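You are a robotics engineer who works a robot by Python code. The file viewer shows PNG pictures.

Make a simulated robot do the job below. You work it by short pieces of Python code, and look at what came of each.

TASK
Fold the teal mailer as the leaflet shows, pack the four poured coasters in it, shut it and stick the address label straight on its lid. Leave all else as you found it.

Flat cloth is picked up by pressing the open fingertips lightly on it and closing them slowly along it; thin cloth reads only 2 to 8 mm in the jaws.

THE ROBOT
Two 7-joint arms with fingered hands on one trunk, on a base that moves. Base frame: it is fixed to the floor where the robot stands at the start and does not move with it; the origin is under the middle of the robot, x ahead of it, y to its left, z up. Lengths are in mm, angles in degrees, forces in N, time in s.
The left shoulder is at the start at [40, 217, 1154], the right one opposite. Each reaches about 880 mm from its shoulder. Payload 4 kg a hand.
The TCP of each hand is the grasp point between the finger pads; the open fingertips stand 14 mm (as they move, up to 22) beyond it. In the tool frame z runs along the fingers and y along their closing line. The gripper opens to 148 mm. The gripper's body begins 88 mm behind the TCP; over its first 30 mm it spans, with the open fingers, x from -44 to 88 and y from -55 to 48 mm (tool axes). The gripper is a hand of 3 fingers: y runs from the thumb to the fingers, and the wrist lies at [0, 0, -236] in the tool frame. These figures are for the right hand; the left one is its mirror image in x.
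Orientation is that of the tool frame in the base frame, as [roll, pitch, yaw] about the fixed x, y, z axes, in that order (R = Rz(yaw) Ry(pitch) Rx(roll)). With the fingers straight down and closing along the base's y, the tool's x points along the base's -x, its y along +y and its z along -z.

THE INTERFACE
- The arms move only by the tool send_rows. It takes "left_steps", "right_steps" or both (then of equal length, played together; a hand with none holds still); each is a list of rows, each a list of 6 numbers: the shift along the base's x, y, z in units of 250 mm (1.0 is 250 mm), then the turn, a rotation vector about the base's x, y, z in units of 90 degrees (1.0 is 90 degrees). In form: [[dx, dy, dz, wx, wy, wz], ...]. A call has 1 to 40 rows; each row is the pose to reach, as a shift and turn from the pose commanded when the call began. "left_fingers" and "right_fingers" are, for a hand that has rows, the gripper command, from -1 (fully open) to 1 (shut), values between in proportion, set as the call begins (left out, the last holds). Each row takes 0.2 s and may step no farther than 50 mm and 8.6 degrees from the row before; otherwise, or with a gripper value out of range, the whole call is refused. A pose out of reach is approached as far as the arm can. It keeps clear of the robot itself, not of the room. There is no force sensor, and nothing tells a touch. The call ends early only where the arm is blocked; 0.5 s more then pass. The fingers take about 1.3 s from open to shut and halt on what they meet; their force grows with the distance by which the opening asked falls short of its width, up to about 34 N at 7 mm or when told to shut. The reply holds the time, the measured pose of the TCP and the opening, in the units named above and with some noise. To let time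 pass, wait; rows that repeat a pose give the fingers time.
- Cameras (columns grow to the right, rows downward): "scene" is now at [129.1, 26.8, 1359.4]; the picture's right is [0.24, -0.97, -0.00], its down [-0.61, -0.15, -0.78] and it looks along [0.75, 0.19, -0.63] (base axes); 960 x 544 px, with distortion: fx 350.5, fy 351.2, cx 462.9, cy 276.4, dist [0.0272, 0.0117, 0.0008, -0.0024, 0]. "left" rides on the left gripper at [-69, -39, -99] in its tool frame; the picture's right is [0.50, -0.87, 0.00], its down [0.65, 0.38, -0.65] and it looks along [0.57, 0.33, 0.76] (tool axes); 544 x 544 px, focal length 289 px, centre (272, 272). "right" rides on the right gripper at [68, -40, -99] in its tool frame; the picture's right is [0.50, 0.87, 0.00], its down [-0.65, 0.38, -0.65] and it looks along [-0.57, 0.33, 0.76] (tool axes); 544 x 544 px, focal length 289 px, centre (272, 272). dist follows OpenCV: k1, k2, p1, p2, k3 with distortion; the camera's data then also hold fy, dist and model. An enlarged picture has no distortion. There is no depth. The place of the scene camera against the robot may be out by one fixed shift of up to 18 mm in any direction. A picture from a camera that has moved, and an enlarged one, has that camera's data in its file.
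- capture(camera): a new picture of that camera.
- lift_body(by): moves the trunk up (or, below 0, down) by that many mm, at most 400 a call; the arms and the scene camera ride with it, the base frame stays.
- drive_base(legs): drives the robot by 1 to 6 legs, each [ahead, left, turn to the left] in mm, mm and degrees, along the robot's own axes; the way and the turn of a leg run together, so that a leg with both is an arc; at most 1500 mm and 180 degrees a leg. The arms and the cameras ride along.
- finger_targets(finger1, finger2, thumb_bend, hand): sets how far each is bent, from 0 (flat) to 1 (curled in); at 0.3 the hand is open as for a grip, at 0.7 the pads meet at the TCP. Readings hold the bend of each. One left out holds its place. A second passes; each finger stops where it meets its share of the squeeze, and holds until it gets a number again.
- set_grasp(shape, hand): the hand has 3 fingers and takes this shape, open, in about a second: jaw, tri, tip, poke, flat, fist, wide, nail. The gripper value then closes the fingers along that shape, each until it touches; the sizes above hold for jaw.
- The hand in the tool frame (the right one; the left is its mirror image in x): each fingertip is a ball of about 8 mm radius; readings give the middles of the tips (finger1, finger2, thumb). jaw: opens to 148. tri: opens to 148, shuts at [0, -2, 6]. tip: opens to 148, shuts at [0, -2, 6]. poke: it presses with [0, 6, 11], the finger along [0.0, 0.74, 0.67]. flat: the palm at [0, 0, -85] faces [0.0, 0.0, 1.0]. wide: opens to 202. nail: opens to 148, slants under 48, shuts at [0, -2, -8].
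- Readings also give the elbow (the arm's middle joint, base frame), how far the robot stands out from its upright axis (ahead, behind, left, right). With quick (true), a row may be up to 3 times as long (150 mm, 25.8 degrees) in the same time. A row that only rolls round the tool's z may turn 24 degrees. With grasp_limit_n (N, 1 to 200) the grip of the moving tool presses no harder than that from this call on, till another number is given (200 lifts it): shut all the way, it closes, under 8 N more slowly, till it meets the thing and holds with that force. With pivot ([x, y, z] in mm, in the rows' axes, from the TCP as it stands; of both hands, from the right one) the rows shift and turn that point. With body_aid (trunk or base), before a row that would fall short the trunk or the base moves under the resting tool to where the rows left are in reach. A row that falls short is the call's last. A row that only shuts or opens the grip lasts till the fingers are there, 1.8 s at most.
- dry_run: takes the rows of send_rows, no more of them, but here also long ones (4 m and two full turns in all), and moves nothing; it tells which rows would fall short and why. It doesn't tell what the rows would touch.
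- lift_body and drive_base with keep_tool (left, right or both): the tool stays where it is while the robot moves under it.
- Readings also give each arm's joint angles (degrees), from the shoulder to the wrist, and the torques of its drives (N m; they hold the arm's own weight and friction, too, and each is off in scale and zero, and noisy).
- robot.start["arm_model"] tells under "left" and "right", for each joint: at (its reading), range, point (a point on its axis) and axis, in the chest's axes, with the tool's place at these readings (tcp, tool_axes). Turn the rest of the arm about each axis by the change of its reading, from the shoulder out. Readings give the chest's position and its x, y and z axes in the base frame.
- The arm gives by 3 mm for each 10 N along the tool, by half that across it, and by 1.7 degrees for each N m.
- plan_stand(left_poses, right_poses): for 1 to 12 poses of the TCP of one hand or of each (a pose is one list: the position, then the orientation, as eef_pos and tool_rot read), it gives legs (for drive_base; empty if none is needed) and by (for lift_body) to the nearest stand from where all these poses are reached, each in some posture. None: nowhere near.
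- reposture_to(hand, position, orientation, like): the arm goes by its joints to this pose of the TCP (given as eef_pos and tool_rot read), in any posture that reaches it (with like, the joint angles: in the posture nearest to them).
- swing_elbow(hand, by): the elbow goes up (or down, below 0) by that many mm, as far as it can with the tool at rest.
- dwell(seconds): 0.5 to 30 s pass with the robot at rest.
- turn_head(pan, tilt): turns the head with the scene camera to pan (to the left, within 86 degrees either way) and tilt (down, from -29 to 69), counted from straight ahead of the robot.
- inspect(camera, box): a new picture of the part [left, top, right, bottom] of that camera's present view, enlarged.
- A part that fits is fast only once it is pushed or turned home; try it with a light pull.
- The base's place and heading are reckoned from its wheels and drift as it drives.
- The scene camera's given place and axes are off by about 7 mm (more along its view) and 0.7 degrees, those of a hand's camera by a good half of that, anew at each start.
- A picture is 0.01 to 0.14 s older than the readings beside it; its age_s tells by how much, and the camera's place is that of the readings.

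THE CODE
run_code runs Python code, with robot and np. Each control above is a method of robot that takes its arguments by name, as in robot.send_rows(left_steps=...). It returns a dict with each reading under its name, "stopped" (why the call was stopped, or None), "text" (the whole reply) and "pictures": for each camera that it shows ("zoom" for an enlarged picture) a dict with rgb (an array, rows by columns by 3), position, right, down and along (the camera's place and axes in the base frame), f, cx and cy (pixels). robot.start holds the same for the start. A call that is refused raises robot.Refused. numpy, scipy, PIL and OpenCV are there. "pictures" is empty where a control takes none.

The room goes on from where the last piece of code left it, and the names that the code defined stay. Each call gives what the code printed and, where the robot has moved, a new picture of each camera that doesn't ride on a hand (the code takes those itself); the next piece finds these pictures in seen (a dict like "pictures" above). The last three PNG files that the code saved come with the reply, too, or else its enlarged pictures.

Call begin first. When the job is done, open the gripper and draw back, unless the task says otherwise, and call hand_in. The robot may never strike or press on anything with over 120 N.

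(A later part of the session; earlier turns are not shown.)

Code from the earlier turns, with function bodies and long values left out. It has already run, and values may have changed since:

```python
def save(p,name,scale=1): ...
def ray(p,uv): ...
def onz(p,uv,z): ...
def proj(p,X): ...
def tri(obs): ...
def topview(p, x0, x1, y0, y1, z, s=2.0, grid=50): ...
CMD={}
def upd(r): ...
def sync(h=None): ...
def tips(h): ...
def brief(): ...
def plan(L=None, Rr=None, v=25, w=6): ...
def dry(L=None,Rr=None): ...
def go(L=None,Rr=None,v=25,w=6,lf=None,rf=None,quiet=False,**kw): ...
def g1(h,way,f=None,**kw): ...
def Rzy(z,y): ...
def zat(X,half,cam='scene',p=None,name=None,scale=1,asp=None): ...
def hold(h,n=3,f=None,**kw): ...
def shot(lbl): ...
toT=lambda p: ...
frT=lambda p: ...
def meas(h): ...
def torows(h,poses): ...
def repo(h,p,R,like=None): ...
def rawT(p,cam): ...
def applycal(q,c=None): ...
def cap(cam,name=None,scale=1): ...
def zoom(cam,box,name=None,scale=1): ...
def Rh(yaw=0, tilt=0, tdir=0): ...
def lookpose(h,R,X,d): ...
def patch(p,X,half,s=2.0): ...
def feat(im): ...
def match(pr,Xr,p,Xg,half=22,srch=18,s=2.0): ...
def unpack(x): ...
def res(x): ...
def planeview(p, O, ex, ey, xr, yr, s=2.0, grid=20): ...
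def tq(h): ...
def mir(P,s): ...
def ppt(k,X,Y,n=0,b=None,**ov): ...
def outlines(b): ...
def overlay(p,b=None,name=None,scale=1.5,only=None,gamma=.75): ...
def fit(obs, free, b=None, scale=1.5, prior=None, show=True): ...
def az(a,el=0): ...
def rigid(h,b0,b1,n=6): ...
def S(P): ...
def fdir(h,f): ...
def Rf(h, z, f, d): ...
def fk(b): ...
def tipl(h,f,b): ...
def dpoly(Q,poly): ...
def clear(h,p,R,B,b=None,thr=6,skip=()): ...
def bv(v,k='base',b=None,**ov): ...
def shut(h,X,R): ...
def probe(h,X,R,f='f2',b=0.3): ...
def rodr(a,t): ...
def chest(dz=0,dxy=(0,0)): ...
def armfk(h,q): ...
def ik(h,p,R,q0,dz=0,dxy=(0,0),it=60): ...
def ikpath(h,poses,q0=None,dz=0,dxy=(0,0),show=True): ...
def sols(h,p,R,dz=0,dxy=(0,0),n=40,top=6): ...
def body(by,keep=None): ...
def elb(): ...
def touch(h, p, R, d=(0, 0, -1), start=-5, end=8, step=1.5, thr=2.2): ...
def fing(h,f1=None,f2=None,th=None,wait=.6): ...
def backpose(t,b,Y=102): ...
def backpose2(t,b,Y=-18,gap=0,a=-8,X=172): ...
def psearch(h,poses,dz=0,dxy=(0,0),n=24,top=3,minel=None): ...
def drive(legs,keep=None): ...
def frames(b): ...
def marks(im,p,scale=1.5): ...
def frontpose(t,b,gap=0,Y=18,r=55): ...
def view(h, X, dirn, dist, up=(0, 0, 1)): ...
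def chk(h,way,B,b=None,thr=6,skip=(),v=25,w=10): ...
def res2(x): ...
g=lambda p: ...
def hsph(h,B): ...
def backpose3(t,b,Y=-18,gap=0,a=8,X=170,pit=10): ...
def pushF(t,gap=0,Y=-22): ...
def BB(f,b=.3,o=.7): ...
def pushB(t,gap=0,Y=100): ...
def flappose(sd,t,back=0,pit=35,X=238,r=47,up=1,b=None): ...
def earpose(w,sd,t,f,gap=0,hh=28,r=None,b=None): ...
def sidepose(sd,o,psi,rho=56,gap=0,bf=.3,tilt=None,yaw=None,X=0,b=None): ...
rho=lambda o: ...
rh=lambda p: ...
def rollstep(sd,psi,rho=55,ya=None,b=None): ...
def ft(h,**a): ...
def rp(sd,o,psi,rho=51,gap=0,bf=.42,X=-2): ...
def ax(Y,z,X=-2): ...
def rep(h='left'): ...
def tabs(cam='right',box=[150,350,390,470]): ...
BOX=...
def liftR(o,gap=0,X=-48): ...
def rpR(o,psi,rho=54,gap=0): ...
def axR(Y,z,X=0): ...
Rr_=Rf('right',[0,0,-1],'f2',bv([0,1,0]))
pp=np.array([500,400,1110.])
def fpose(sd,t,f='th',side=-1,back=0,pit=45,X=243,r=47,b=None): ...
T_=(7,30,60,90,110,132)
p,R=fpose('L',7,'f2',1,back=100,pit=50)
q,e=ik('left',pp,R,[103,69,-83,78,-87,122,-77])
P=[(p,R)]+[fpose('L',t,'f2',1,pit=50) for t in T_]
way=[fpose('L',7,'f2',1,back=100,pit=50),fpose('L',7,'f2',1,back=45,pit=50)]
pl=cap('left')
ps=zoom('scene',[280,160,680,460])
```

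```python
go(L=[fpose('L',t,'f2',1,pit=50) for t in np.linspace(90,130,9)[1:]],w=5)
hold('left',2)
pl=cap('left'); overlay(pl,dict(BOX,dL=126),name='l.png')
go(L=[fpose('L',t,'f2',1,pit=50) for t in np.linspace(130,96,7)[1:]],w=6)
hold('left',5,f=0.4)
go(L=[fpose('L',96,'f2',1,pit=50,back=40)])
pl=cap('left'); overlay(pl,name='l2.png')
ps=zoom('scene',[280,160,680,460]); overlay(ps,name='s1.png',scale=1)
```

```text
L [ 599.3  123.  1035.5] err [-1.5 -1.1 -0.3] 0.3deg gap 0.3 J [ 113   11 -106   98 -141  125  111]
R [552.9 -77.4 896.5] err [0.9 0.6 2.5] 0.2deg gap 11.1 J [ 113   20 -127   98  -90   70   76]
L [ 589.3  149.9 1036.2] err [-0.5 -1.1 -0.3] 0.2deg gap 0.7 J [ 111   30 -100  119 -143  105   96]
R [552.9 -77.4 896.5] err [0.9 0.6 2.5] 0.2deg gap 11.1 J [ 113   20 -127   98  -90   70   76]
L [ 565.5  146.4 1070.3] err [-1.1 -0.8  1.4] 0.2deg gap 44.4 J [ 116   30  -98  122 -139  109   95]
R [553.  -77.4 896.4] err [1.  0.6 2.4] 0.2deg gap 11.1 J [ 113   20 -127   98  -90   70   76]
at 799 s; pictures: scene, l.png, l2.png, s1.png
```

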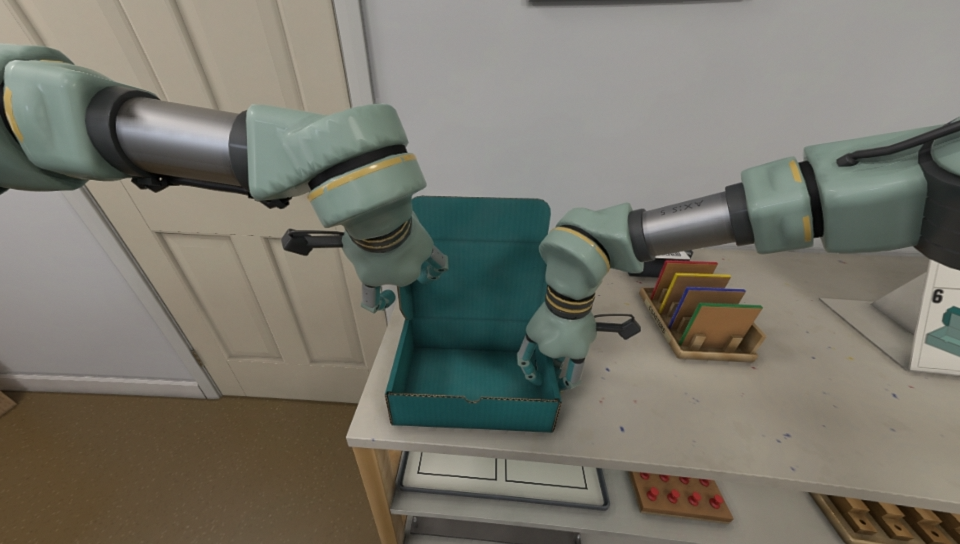

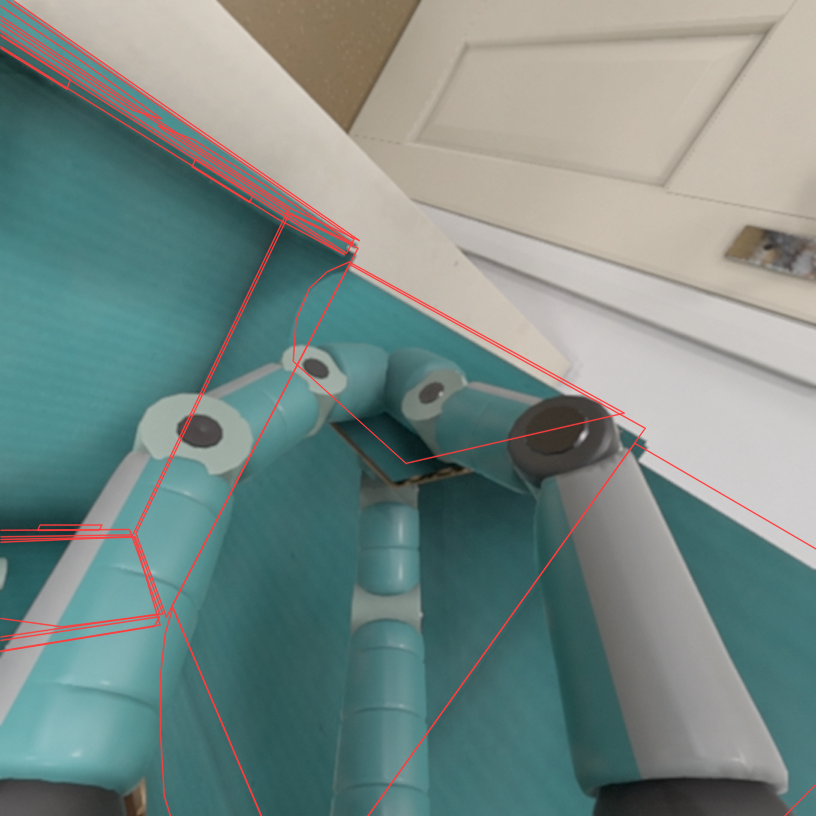

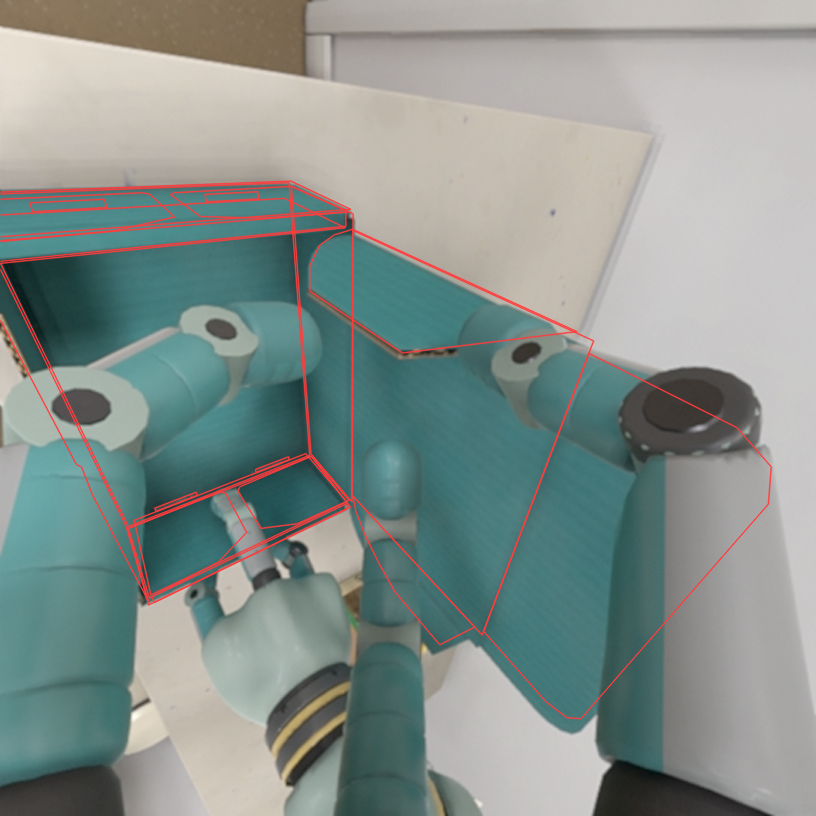

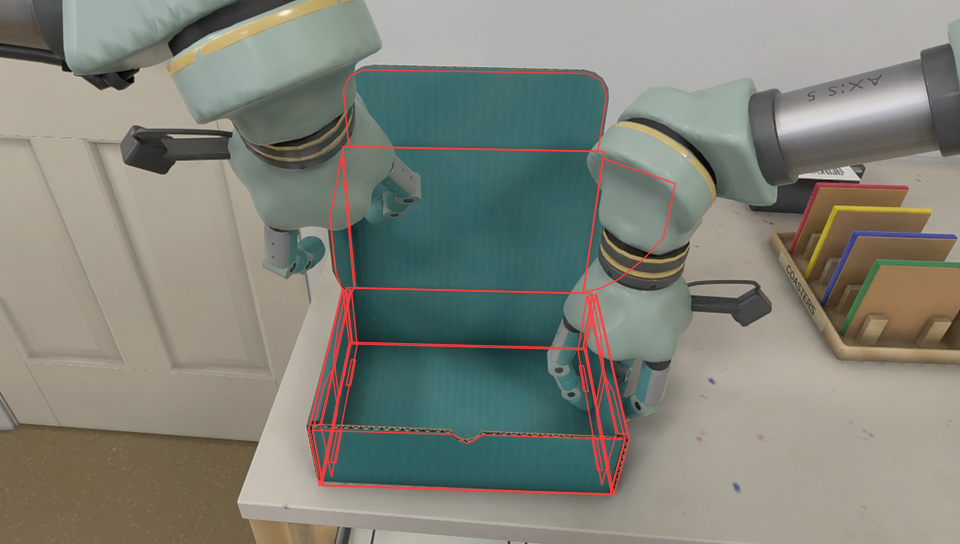

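```python
print([clear('left',*fpose('L',t,'f2',1,pit=50),[.7]*3,dict(BOX,dL=t),skip=('dL',),thr=10) for t in (130,137)])
go(L=[fpose('L',90,'f2',1,pit=50)],v=15)
hold('left',6,f=1)
ok=go(L=[fpose('L',t,'f2',1,pit=50) for t in np.linspace(90,136,9)[1:]],w=6)
hold('left',2)
go(L=[fpose('L',t,'f2',1,pit=50) for t in np.linspace(136,102,7)[1:]],w=6)
hold('left',5,f=0.4)
go(L=[fpose('L',98,'f2',1,pit=50,back=50)])
BOX['dL']=95
pl=cap('left'); overlay(pl,name='l2.png')
ps=zoom('scene',[280,160,680,460]); overlay(ps,name='s1.png',scale=1)
```

```text
['dL/f1d:-1 dL/f1T:-3 dL/f2d:2 dL/f2T:-2 dL/thm:4 dL/thd:-1 dL/thT:-3', 'dL/f1d:-1 dL/f1T:-3 dL/f2d:2 dL/f2T:-2 dL/thm:4 dL/thd:-1 dL/thT:-3']
L [ 590.1  155.  1035.9] err [ 0.5 -1.1 -0.6] 0.2deg gap 44.4 J [ 110   34  -99  121 -142  101   91]
R [553.  -77.4 896.4] err [1.  0.6 2.4] 0.2deg gap 11.1 J [ 113   20 -127   98  -90   71   76]
L [ 604.7  120.8 1035.1] err [ 0.4  0.6 -0.5] 0.2deg gap 3.5 J [ 112    9 -106   93 -142  128  112]
R [553.  -77.4 896.4] err [1.  0.6 2.4] 0.3deg gap 11.1 J [ 113   20 -127   98  -90   70   76]
L [ 590.7  145.3 1036.3] err [ 0.2 -0.5 -0.2] 0.2deg gap 3.5 J [ 112   26 -101  116 -144  109   99]
R [553.  -77.4 896.4] err [1.  0.6 2.4] 0.2deg gap 11.1 J [ 113   20 -127   98  -90   70   76]
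L [ 560.9  143.  1077.6] err [-0.3 -0.3  0.7] 0.2deg gap 44.1 J [ 116   28  -97  121 -139  111   96]
R [552.9 -77.2 896.4] err [0.9 0.8 2.4] 0.2deg gap 11.1 J [ 113   20 -127   98  -90   70   76]
at 810 s; pictures: scene, l2.png, s1.png
```

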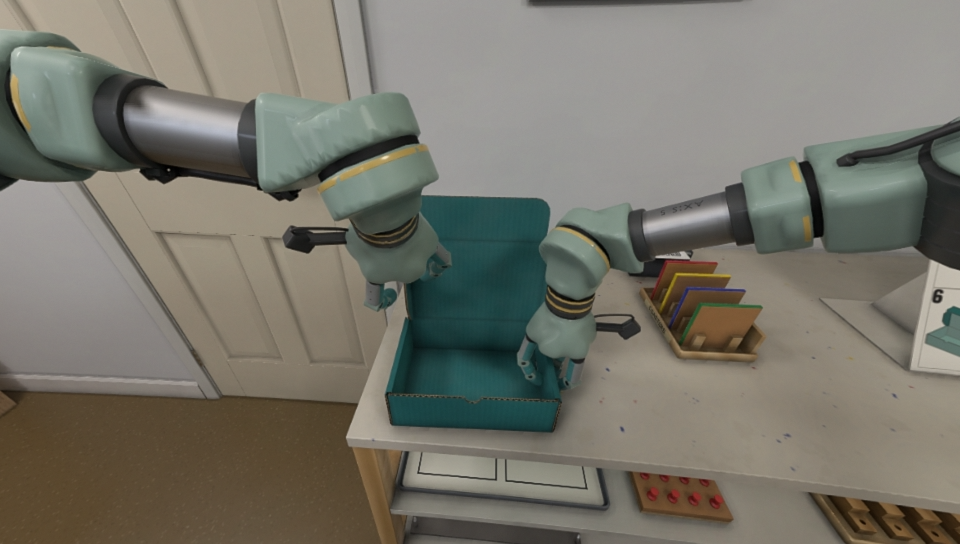

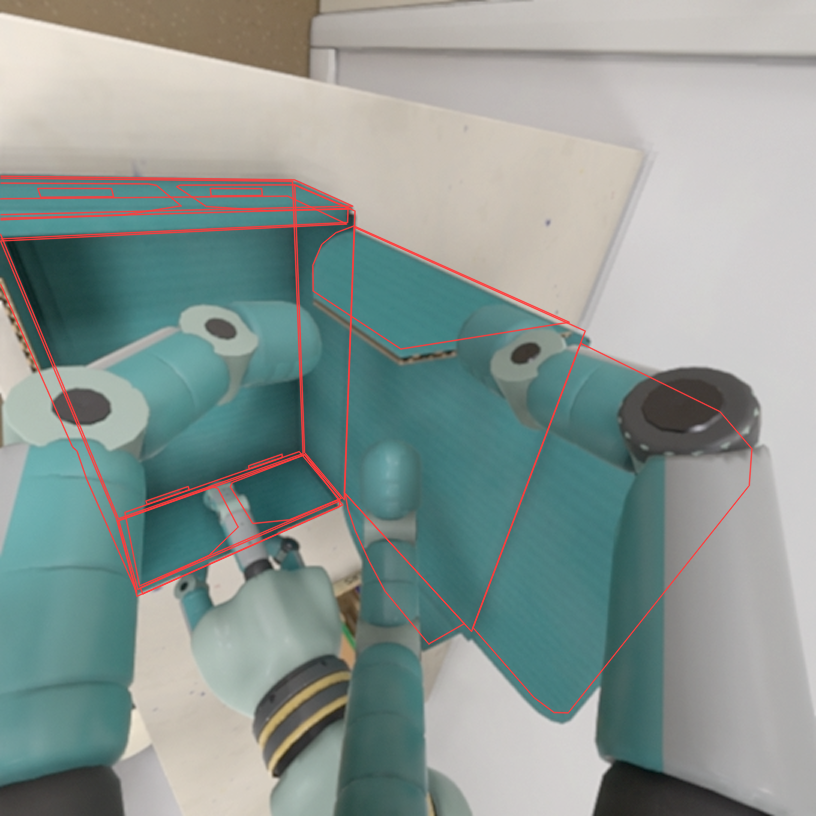

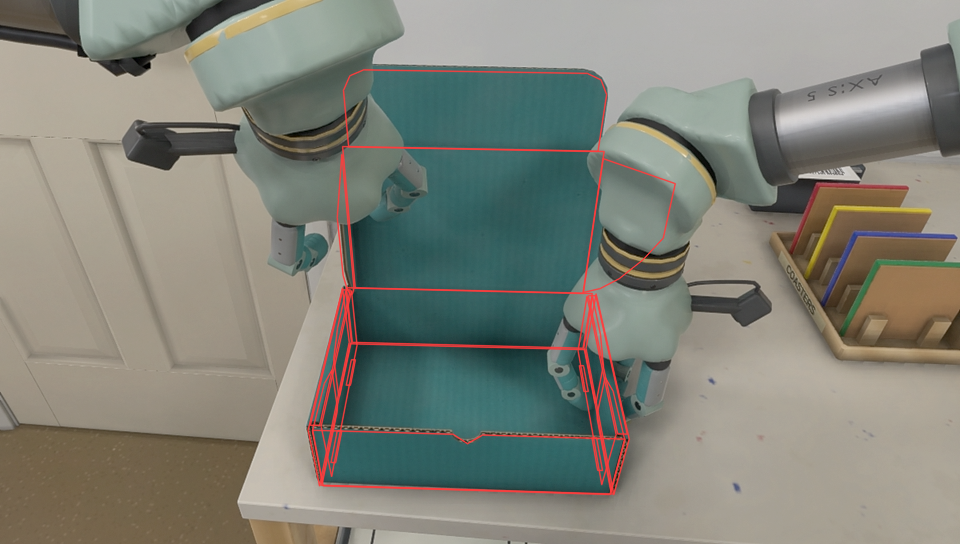

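```python
BOX['dL']=96
def wpose(sd,X=-15,z=36,tilt=25,back=0,Y=114.3,b=None):
    h='left' if sd=='L' else 'right'; s=1 if sd=='L' else -1
    zd=bv([np.sin(np.radians(tilt)),0,-np.cos(np.radians(tilt))],b=b); R=Rf(h,zd,'f2',bv([0,-s,0],b=b))
    return ppt('base',X,s*Y,z,b=b)-R.apply(np.array([0,0,6+back])+2*fdir(h,'f2')),R
way=[fpose('L',98,'f2',1,pit=50,back=85),wpose('L',back=120,X=-25),wpose('L',back=60),wpose('L')]
print(chk('left',way,[.55]*3,thr=5)); print(dry(L=way))
T2=(0,30,60,90,110,136)
P=[fpose('R',0,'f2',1,pit=50,back=100)]+[fpose('R',t,'f2',1,pit=50) for t in T2]
print([clear('right',*fpose('R',t,'f2',1,pit=50),[.58]*3,dict(BOX,dR=t)) for t in T2])
o=ikpath('right',P)
psearch('right',P);
```

```text
0
every row is in reach
['', '', '', '', '', 'lid/f2m:5 lid/f2d:4 lid/f2T:5']
[ 110   29 -111   40  -68  115  -86] 0
[ 103   31 -106   58  -64   93  -69] 0
[ 112   43 -111   93  -72   57   -8] 0
[ 126   37 -126  112 -104   45   64] 0
[ 129   22 -126  116 -122   65  107] 0
[ 129   10 -126  108 -118   79  119] 0
[ 126   -4 -128   88 -108   94  123] 0
  m7 [  91   25  -46   40  157 -147 -157] -> [ 107    5 -100   88  127 -133   20] elbow [ 428 -324 1175] [ 440 -191 1250]
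  m2 [  97   28  -66   40 -115  133  -87] -> [ 104    5  -96   88 -159  140   96] elbow [ 420 -336 1196] [ 444 -193 1234]
  m-187 [ 117    2  141   40   18  135 -134] -> [102 -21 145   4 -38 125  55] elbow [ 424 -218 1291] [ 434  -74 1191]
at 810 s; pictures: scene
```

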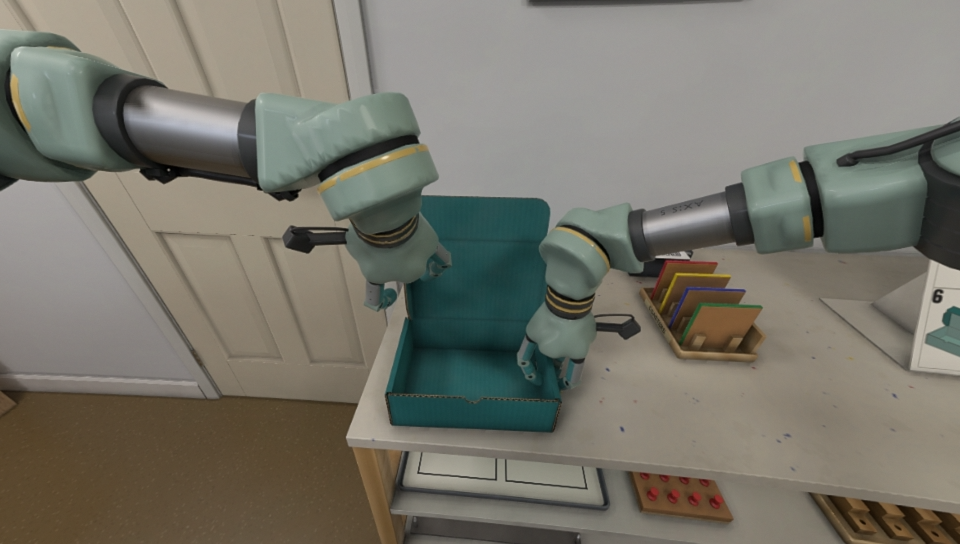

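```python
def hh(pl,pr,Bl=[.7]*3,Br=[.7]*3):
    N1,P1,r1=hsph('left',Bl); N2,P2,r2=hsph('right',Br)
    r1=np.where(np.array(N1)=='wrist',r1+12,r1); r2=np.where(np.array(N2)=='wrist',r2+12,r2)
    A=pl[0]+pl[1].apply(P1); B=pr[0]+pr[1].apply(P2)
    D=np.linalg.norm(A[:,None]-B[None],axis=2)-r1[:,None]-r2[None]; i,j=np.unravel_index(D.argmin(),D.shape)
    return round(float(D.min())),N1[i],N2[j]
W=dict(X=5,z=44,tilt=36)
way=[fpose('L',98,'f2',1,pit=50,back=85),wpose('L',back=120,**W),wpose('L',back=60,**W),wpose('L',**W)]
n=chk('left',way,[.55]*3,thr=5); d=dry(L=way); print(n,d)
print([hh(way[-1],fpose('R',t,'f2',1,pit=50)) for t in T2])
if n==0 and 'every' in d:
    go(L=way[:3]); go(L=way[3:],v=15)
    hold('right',4,f=0.4)
    hold('left',6,f=1,grasp_limit_n=200)
    p,R=CMD['left']; go(L=[(p+[0,0,-6],R)],v=3)
    wr=[axR(118,130,-10),(ppt('base',-10,-200,200),Rr_),fpose('R',0,'f2',1,pit=50,back=100),fpose('R',0,'f2',1,pit=50,back=50)]
    p,R=CMD['right']; wr[0]=(p+[0,0,100],R)
    n=chk('right',wr,[.55]*3,thr=5); d=dry(Rr=wr); print(n,d)
    if n==0 and 'every' in d: go(Rr=wr)
pr=cap('right'); overlay(pr,name='r.png')
ps=zoom('scene',[280,160,680,460]); overlay(ps,name='s1.png',scale=1)
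```

```text
0 every row is in reach
[(247, 'f2m', 'f2T'), (229, 'palm', 'f2m'), (189, 'palm', 'f2m'), (139, 'wrist', 'wrist'), (87, 'wrist', 'wrist'), (58, 'wrist', 'wrist')]
L [518.1 160.  959.2] err [-0.6  1.2 -1.2] 0.3deg gap 44.1 J [ 105   34 -105  138 -156  106  106]
R [552.9 -77.2 896.4] err [0.9 0.8 2.4] 0.2deg gap 11.1 J [ 113   20 -127   98  -90   71   76]
L [553.2 160.6 913.3] err [-0.8  0.2  1.4] 0.3deg gap 44.1 J [  98   33 -108  130 -161  101  105]
R [552.9 -77.2 896.4] err [0.9 0.8 2.4] 0.2deg gap 11.1 J [ 113   20 -127   98  -90   71   76]
L [553.9 159.2 908.8] err [-0.1 -1.3  2.9] 0.4deg gap 11.8 J [  97   34 -108  130 -162  100  105]
R [552.5 -77.8 893.5] err [ 0.5  0.2 -0.5] 0.1deg gap 45.0 J [ 113   20 -127   98  -90   71   76]
0 every row is in reach
L [554.  159.1 908.9] err [ 0.1 -1.3  3. ] 0.2deg gap 11.8 J [  97   34 -108  130 -162  100  105]
R [ 656.3 -139.5 1069.2] err [-2.4  0.7 -1.8] 0.5deg gap 45.0 J [ 107   32 -106   54  -67  101  -73]
at 827 s; pictures: scene, r.png, s1.png
```

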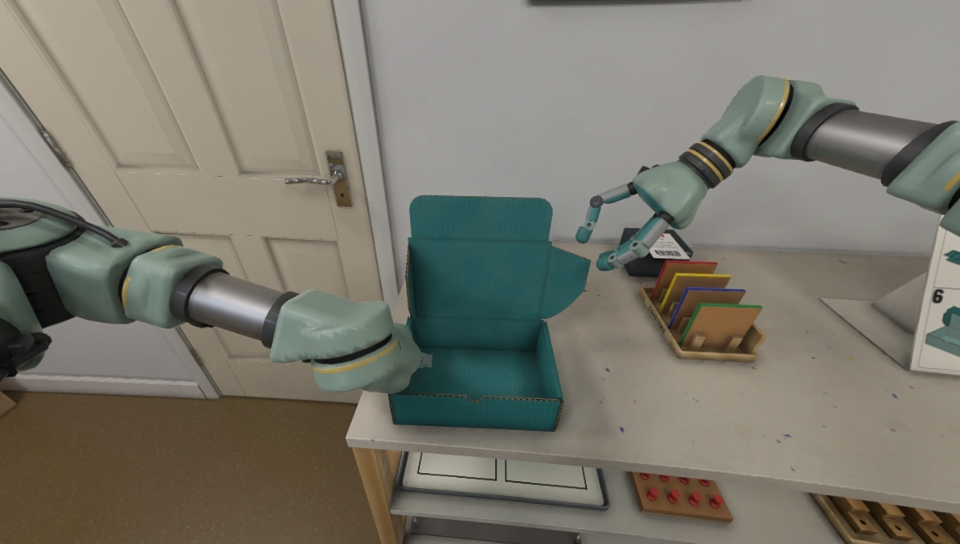

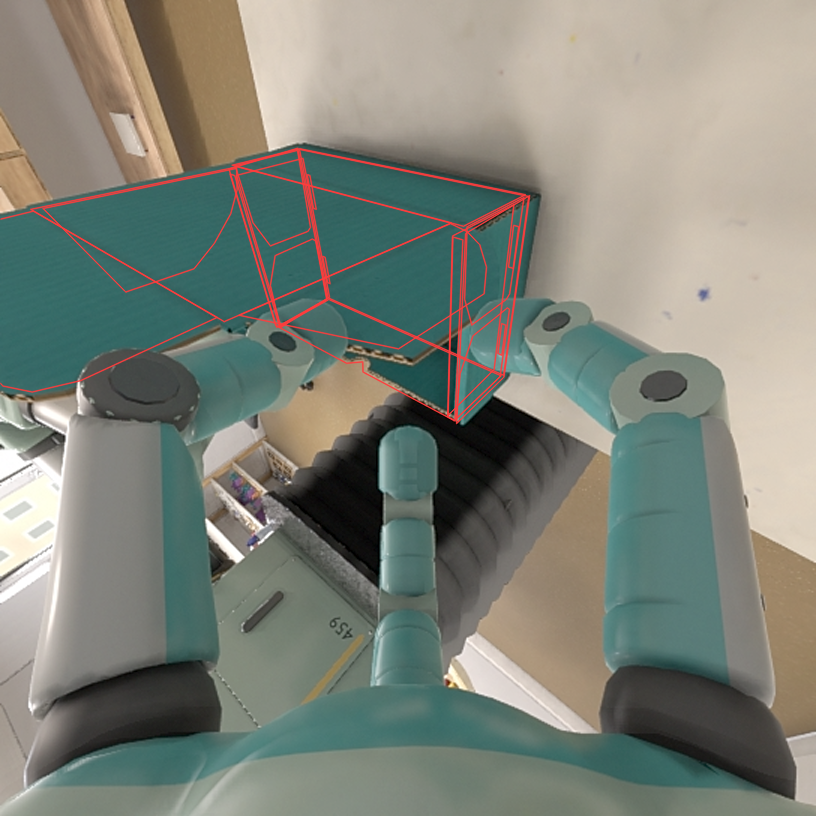

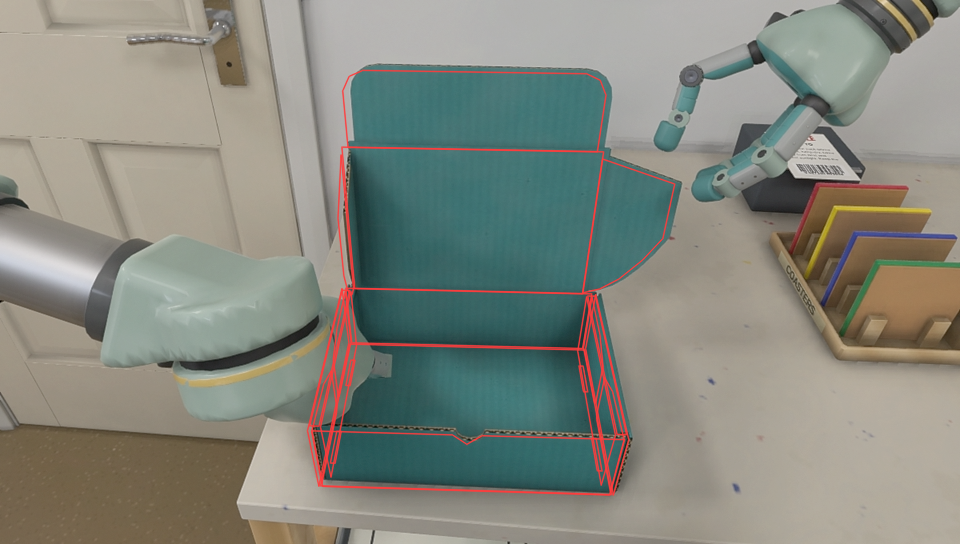

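```python
def SS(p,P,s):   # points picked in a picture shown at scale s -> scale 1.5
    return [(p,k,X,Y,(u+.5)/s*1.5-.5,(v+.5)/s*1.5-.5) for k,X,Y,u,v in P]
obs=SS(ps,[('F',-149.4,-115.8,630,434),('F',-138.4,0,469,438),('dR',267.8,-170.5,682,181),('lid',296.4,-107.3,610,148),('lid',296.4,107.3,348,142),('dR',212.6,-170.5,671,237),('dL',267.8,170.5,346,214)],1)[:6]+SS(pr,[('dR',267.8,-170.5,413,363),('F',-138.4,0,366,361),('oR',77.7,-117.9,538,195),('B',76.7,115.8,301,146),('F',-149.4,-115.8,461,421)],1.5)
b=fit(obs,['x','y','yaw','lid','dR']); BOX.update(b)
t0=BOX['dR']
P=[fpose('R',t0,'f2',1,pit=50)]+[fpose('R',t,'f2',1,pit=50) for t in T2[1:]]
print(dry(Rr=P))
go(Rr=[fpose('R',t0,'f2',1,pit=50,back=40),P[0]],v=12)
pr=cap('right'); overlay(pr,name='r.png')
```

```text
{'x': 562.3, 'y': 38.8, 'yaw': 2.2, 'lid': -2.5, 'dR': 5.6} res [3 6 5 1 4 4 3 1 3 4 2]
every row is in reach
L [554.1 159.2 908.9] err [ 0.1 -1.2  3. ] 0.5deg gap 11.8 J [  97   34 -108  130 -162  100  105]
R [ 653.9 -115.  1033.3] err [ 0.  -0.3  0.2] 0.3deg gap 45.0 J [ 105   35 -106   65  -64   86  -58]
at 828 s; pictures: scene, r.png
```

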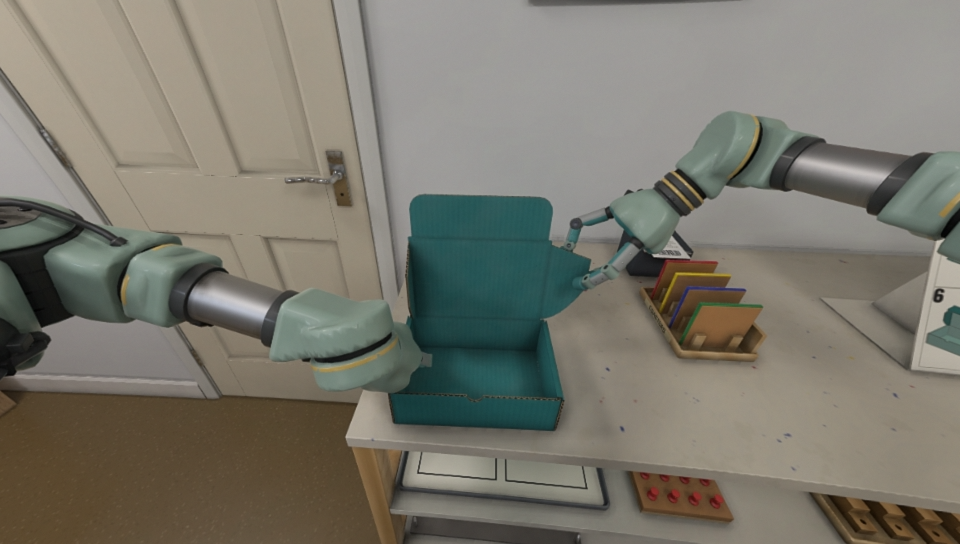

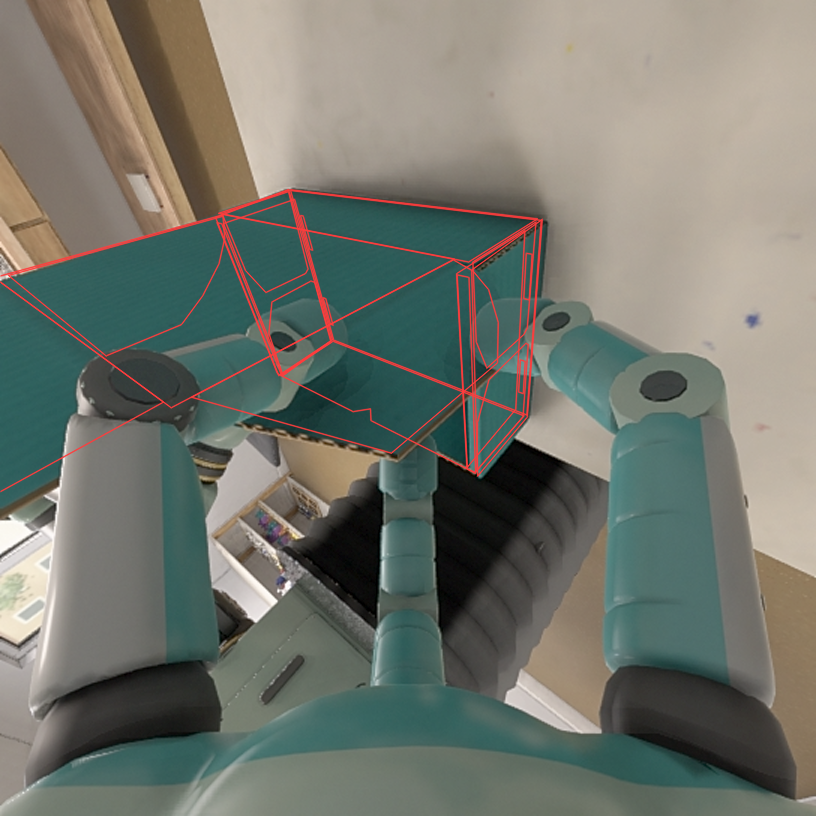

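```python
hold('right',6,f=1,grasp_limit_n=200)
ok=go(Rr=[fpose('R',t,'f2',1,pit=50) for t in np.linspace(t0,135,23)[1:]],w=6)
if ok:
    hold('right',2)
    pr=cap('right'); overlay(pr,dict(BOX,dR=131),name='r0.png')
    go(Rr=[fpose('R',t,'f2',1,pit=50) for t in np.linspace(135,101,7)[1:]],w=6)
    hold('right',5,f=0.4)
    go(Rr=[fpose('R',98,'f2',1,pit=50,back=50)])
    BOX['dR']=96
pr=cap('right'); overlay(pr,name='r.png')
ps=zoom('scene',[280,160,680,460]); overlay(ps,name='s1.png',scale=1)
```

```text
L [554.5 160.5 908.9] err [0.5 0.1 3. ] 0.3deg gap 12.6 J [  97   34 -108  130 -162  100  105]
R [ 616.1  -32.8 1036.5] err [0.5 0.8 0.5] 0.4deg gap 3.3 J [ 126   -1 -126   90 -111   96  122]
L [554.5 160.3 908.9] err [ 0.5 -0.1  3. ] 0.3deg gap 12.5 J [  97   34 -108  130 -162  100  105]
R [ 605.4  -61.  1036.3] err [ 0.8 -0.5 -0.7] 0.2deg gap 3.3 J [ 128   17 -124  112 -121   75  112]
L [554.5 160.  908.9] err [ 0.5 -0.4  3. ] 0.3deg gap 12.5 J [  97   34 -108  130 -162  100  105]
R [ 576.2  -60.  1077.6] err [ 0.5 -0.3 -0.2] 0.2deg gap 45.3 J [ 135   20 -122  117 -116   76  109]
at 842 s; pictures: scene, r0.png, r.png, s1.png
```

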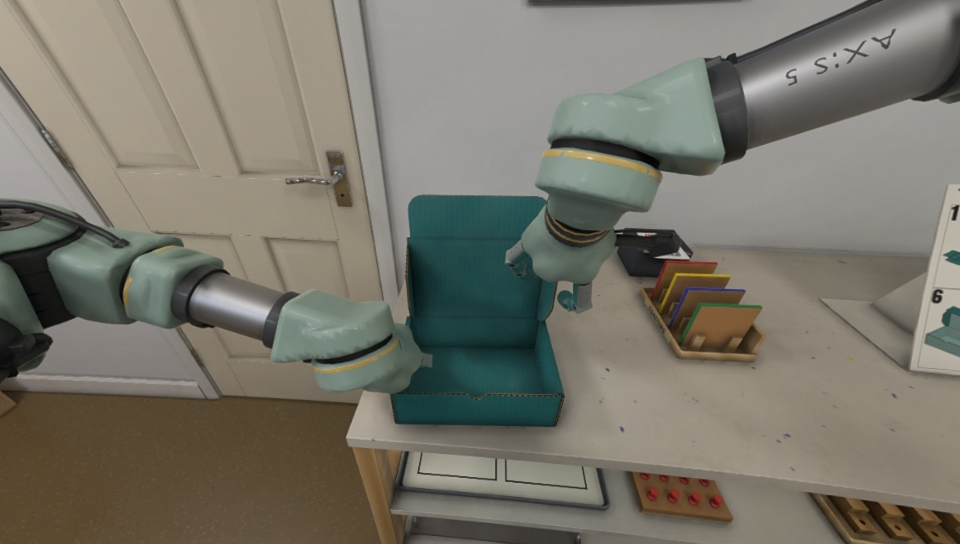

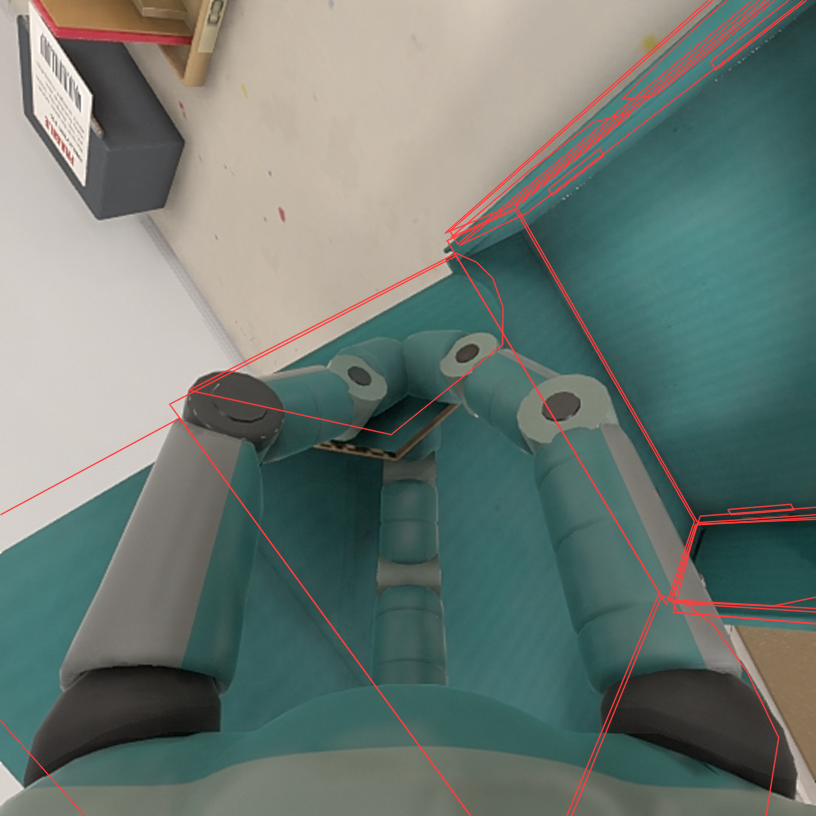

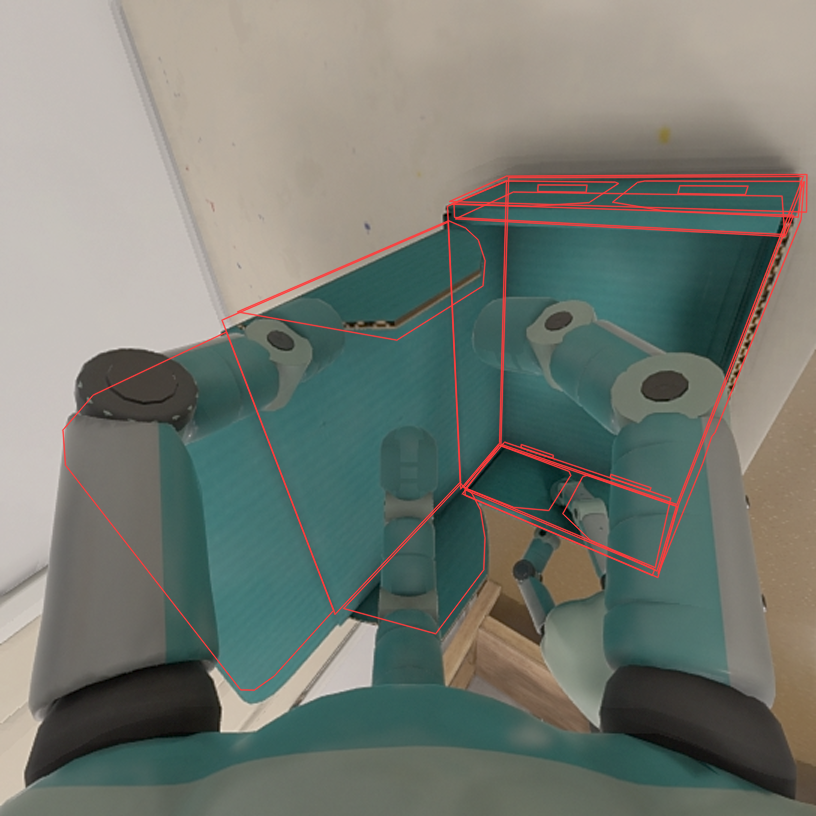

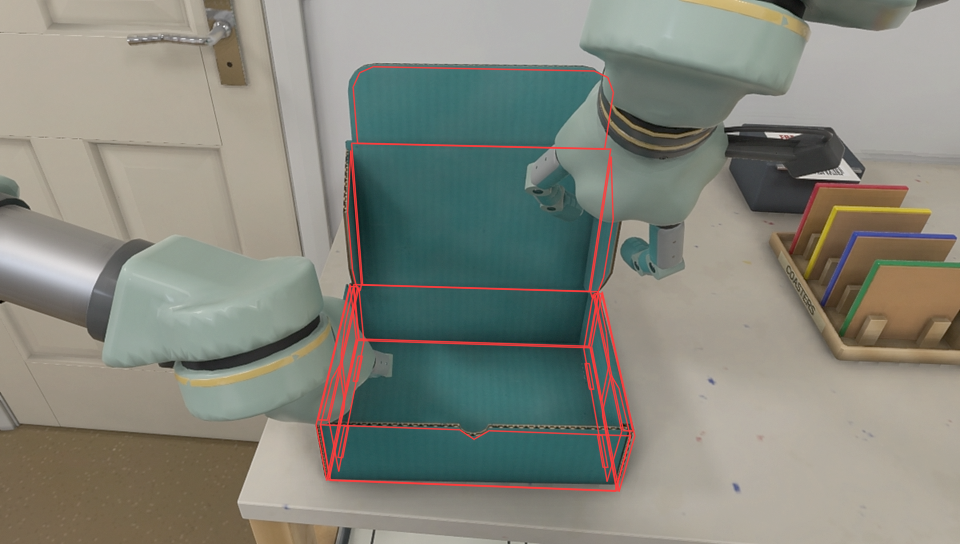

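```python
obs=SS(ps,[('F',-149.4,-115.8,632,429),('F',-138.4,0,473,433),('lid',296.4,107.3,346,141),('F',-76.7,-115.8,616,484),('F',-76.7,115.8,326,480)],1)+SS(pr,[('dR',267.8,-170.5,397,325),('dR',212.6,-170.5,480,272),('lid',296.4,107.3,343,620),('lid',296.4,-107.3,222,331),('B',148.4,-115.8,446,208),('B',76.7,115.8,502,447),('dL',267.8,170.5,438,638)],1.5)
b=fit(obs,['x','y','yaw','lid','dR','dL']); BOX.update(b)
overlay(pr,name='r0.png')
t0=BOX['dR']; tm=135+(96-t0)*0.8; print(tm)
print(clear('right',*fpose('R',tm,'f2',1,pit=50),[.7]*3,dict(BOX,dR=tm),thr=10), hh(CMD['left'],fpose('R',tm,'f2',1,pit=50)))
```

```text
{'x': 564.5, 'y': 40.4, 'yaw': 3.4, 'lid': -0.8, 'dR': 89.9, 'dL': 94.1} res [5 5 6 4 6 1 1 3 3 7 3 4]
139.88
lid/f2m:7 dR/f1d:-1 dR/f1T:-3 dR/f2d:2 dR/f2T:-2 dR/thm:4 dR/thd:-1 dR/thT:-3 (64, 'wrist', 'wrist')
at 842 s; pictures: r0.png
```

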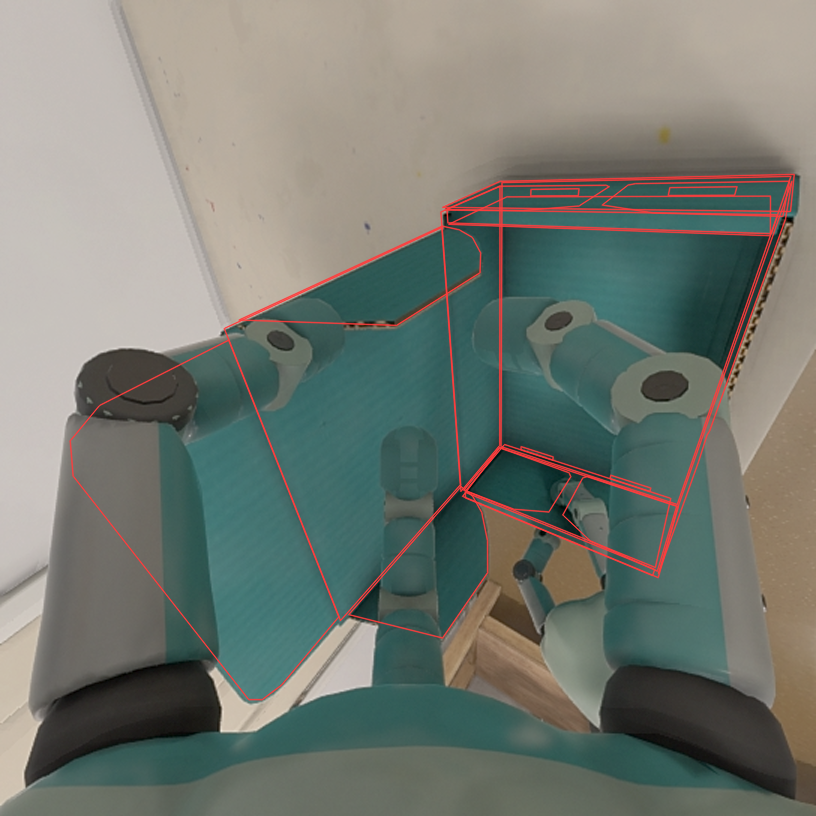

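```python
go(Rr=[fpose('R',90,'f2',1,pit=50)],v=15)
hold('right',6,f=1)
ok=go(Rr=[fpose('R',t,'f2',1,pit=50) for t in np.linspace(90,139,10)[1:]],w=6)
hold('right',2)
go(Rr=[fpose('R',t,'f2',1,pit=50) for t in np.linspace(139,104,7)[1:]],w=6)
hold('right',5,f=0.4)
go(Rr=[fpose('R',98,'f2',1,pit=50,back=50)])
BOX['dR']=96
pr=cap('right'); overlay(pr,name='r.png')
ps=zoom('scene',[280,160,680,460]); overlay(ps,name='s1.png',scale=1)
def tpose(h,t,f='f2',side=1,back=0,sk=40,Y=-30,r=48,b=None):
    s=1 if h=='left' else -1; ov={'tuck':t}
    zd=bv([-np.cos(np.radians(sk)),-s*np.sin(np.radians(sk)),0],'tuck',b=b,**ov); n=bv([0,0,side],'tuck',b=b,**ov)
    R=Rf(h,zd,f,n); return ppt('tuck',296.4+r,Y,0,b=b,**ov)-R.apply(np.array([0,0,4+back])+2*fdir(h,f)),R
T3=(0,25,50,75,100,110)
for sk in (30,50):
  for f,side in (('f2',1),('th',1),('f1',1),('th',-1),('f2',-1),('f1',-1)):
    P=[tpose('right',0,f,side,back=50,sk=sk)]+[tpose('right',t,f,side,sk=sk) for t in T3]
    o=ikpath('right',P,show=False)
    print(sk,f,side,[clear('right',*tpose('right',t,f,side,sk=sk),[.58]*3,dict(BOX,tuck=t)) for t in T3[-2:]],hh(CMD['left'],P[-1]))
    print('   ',[(np.round(q).astype(int).tolist(),round(e)) for q,e in (o[0],o[3],o[-1])])
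```

```text
L [554.6 160.  909. ] err [ 0.6 -0.5  3.1] 0.3deg gap 12.5 J [  97   34 -108  130 -162  100  105]
R [ 607.2  -67.5 1036.2] err [1.1 0.2 0.5] 0.2deg gap 45.3 J [ 128   24 -124  117 -125   68  106]
L [554.6 160.7 908.9] err [0.6 0.3 3. ] 0.3deg gap 12.5 J [  97   34 -108  130 -162  100  105]
R [ 618.6  -28.9 1036.7] err [ 0.  -0.5  1.7] 0.2deg gap 4.4 J [ 125   -3 -126   87 -111   98  124]
L [554.6 160.4 908.9] err [ 0.6 -0.   3. ] 0.3deg gap 12.5 J [  97   34 -108  130 -162  100  105]
R [ 607.2  -56.7 1035.9] err [ 1.1 -1.2  0.2] 0.2deg gap 4.5 J [ 128   16 -124  112 -124   77  116]
L [554.6 160.  908.9] err [ 0.6 -0.5  3. ] 0.4deg gap 12.5 J [  97   34 -108  130 -162  100  105]
R [ 576.3  -58.  1075.4] err [ 0.5  0.  -0.3] 0.3deg gap 44.4 J [ 134   20 -121  119 -120   76  111]
30 f2 1 ['', ''] (109, 'wrist', 'thm')
    [([116, 5, -112, 26, -72, 120, -78], 0), ([124, 33, -115, 113, -120, 39, 13], 0), ([16, -19, 1, 124, -155, 63, -126], 0)]
30 th 1 ['', ''] (80, 'palm', 'cam')
    [([116, 4, -116, 25, -68, 120, 161], 0), ([141, 19, -145, 112, 0, -9, 170], 30), ([107, 20, -145, 124, -8, -106, 167], 0)]
30 f1 1 ['', ''] (109, 'wrist', 'f2m')
    [([116, 5, -114, 27, -70, 120, 42], 0), ([127, 32, -118, 113, -120, 36, 135], 0), ([16, -18, 1, 124, -155, 63, -6], 0)]
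30 th -1 ['dR/f1p:-1 dR/f1m:2', 'dR/f1p:-3 dR/f1m:2'] (101, 'palm', 'f2m')
    [([117, 7, -112, 31, -71, 117, -15], 0), ([125, 32, -116, 114, -121, 39, 75], 0), ([17, -9, -7, 124, -156, 53, -52], 0)]
30 f2 -1 ['dR/thp:-1 dR/thm:2', 'dR/thp:-3 dR/thm:2'] (101, 'palm', 'f1m')
    [([117, 7, -114, 31, -69, 117, 105], 0), ([97, 35, -78, 114, -133, 71, 170], 0), ([19, 1, -16, 124, -162, 44, 86], 0)]
30 f1 -1 ['dR/f2p:-1 dR/f2m:2', 'dR/f2p:-3 dR/f2m:2'] (73, 'wrist', 'cam')
    [([117, 7, -112, 31, -71, 117, -135], 0), ([125, 32, -116, 114, -121, 39, -45], 0), ([17, -8, -8, 124, -156, 52, -170], 0)]
50 f2 1 ['', ''] (125, 'wrist', 'thm')
    [([109, 21, -98, 45, -61, 101, -66], 0), ([108, 42, -101, 107, -87, 27, -28], 0), ([47, 39, -53, 116, -162, 11, -36], 0)]
50 th 1 ['', ''] (125, 'wrist', 'f1m')
    [([112, 20, -110, 45, -49, 98, 170], 0), ([125, 35, -128, 107, -26, 8, 169], 0), ([99, 39, -128, 115, -53, -55, 156], 0)]
50 f1 1 ['', ''] (125, 'wrist', 'f2m')
    [([109, 20, -100, 45, -58, 100, 53], 0), ([111, 41, -105, 107, -83, 24, 91], 0), ([47, 39, -53, 116, -162, 11, 84], 0)]
50 th -1 ['dR/f1p:-11 dR/f1m:2', 'dR/f1p:-10 dR/f1m:3'] (117, 'palm', 'f2m')
    [([109, 22, -98, 47, -60, 99, -5], 0), ([108, 42, -102, 107, -87, 26, 33], 0), ([46, 39, -53, 115, -162, 10, 24], 0)]
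50 f2 -1 ['dR/thp:-11 dR/thm:2', 'dR/thp:-10 dR/thm:3'] (117, 'palm', 'f1m')
    [([111, 21, -103, 47, -55, 98, 113], 0), ([114, 41, -111, 107, -79, 19, 151], 0), ([46, 39, -53, 115, -161, 10, 143], 0)]
50 f1 -1 ['dR/f2p:-11 dR/f2m:2', 'dR/f2p:-10 dR/f2m:3'] (117, 'palm', 'thm')
    [([121, 16, -136, 47, -146, -95, 97], 0), ([128, 34, -133, 107, -162, -7, 15], 0), ([46, 39, -53, 115, -162, 10, -96], 0)]
at 854 s; pictures: scene, r.png, s1.png
```

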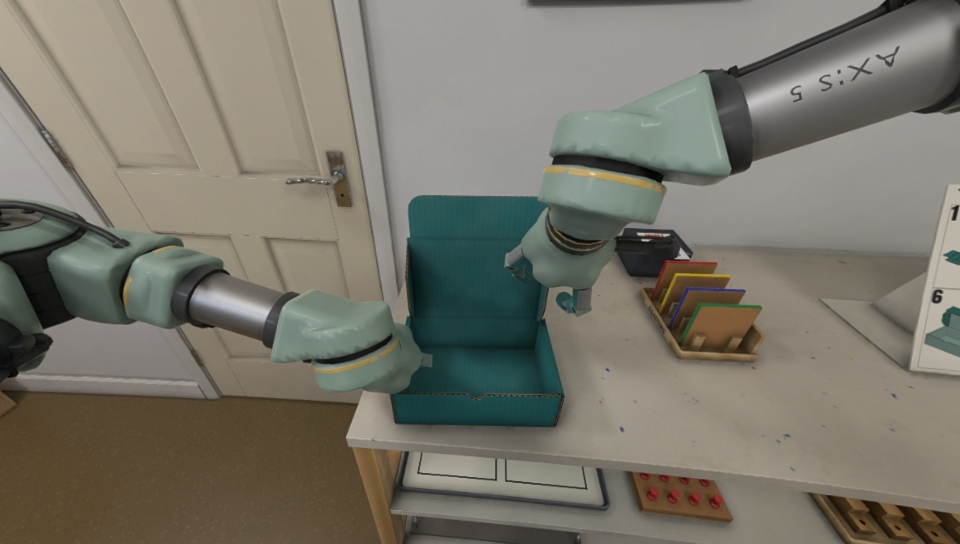

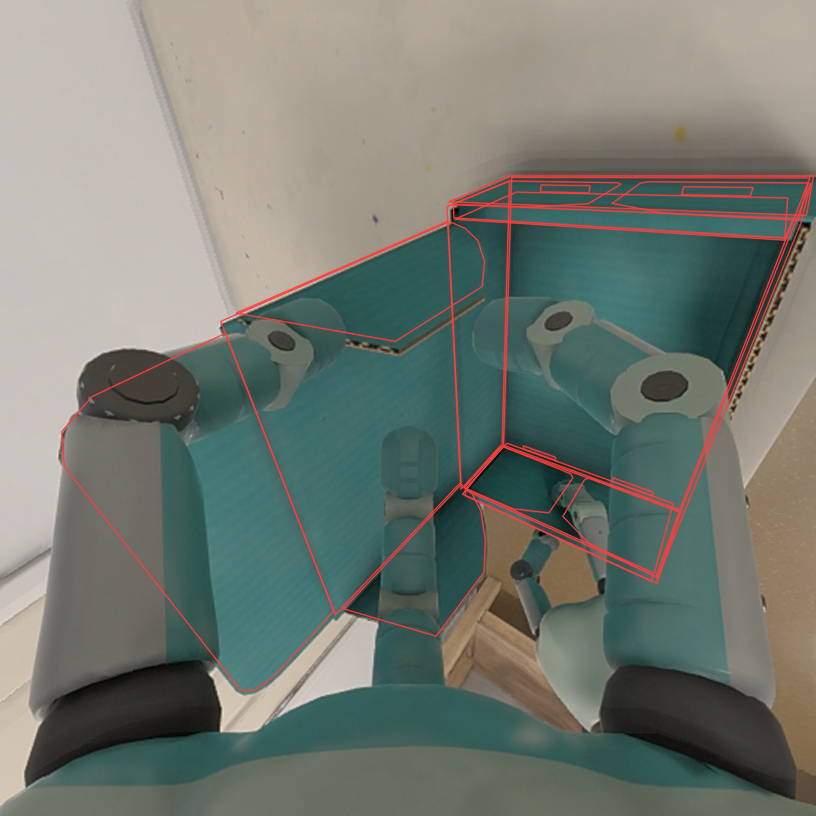

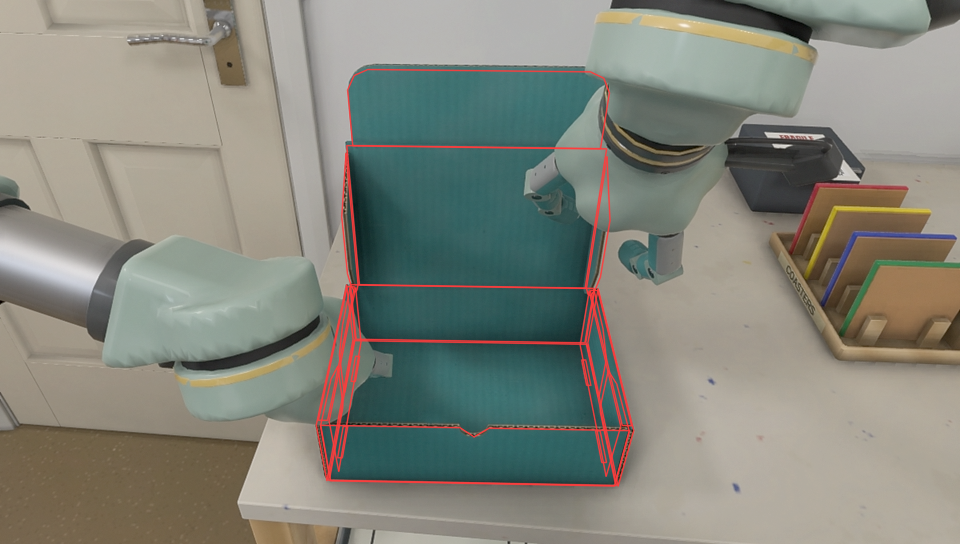

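```python
BOX['dR']=99.5
TK=dict(sk=45,Y=-20)
t0=BOX['tuck']
wr=[fpose('R',98,'f2',1,pit=50,back=110),tpose('right',50,back=110,**TK),tpose('right',t0,back=75,**TK),tpose('right',t0,back=40,**TK)]
P=[tpose('right',t,**TK) for t in (t0,25,50,75,90,108)]
n=chk('right',wr+P[:1],[.55]*3,thr=6); d=dry(Rr=wr+P); print(n,d)
if n==0 and 'every' in d: go(Rr=wr)
pr=cap('right'); overlay(pr,name='r.png')
ps=zoom('scene',[280,160,680,460]); overlay(ps,name='s1.png',scale=1)
```

```text
0 every row is in reach
L [554.6 160.1 908. ] err [ 0.6 -0.4  2.1] 0.3deg gap 12.2 J [  97   34 -108  130 -162  100  105]
R [ 658.    -5.4 1163.2] err [-1.  -0.2  0.7] 0.3deg gap 44.3 J [ 115   20 -109   52  -53   93  -63]
at 861 s; pictures: scene, r.png, s1.png
```

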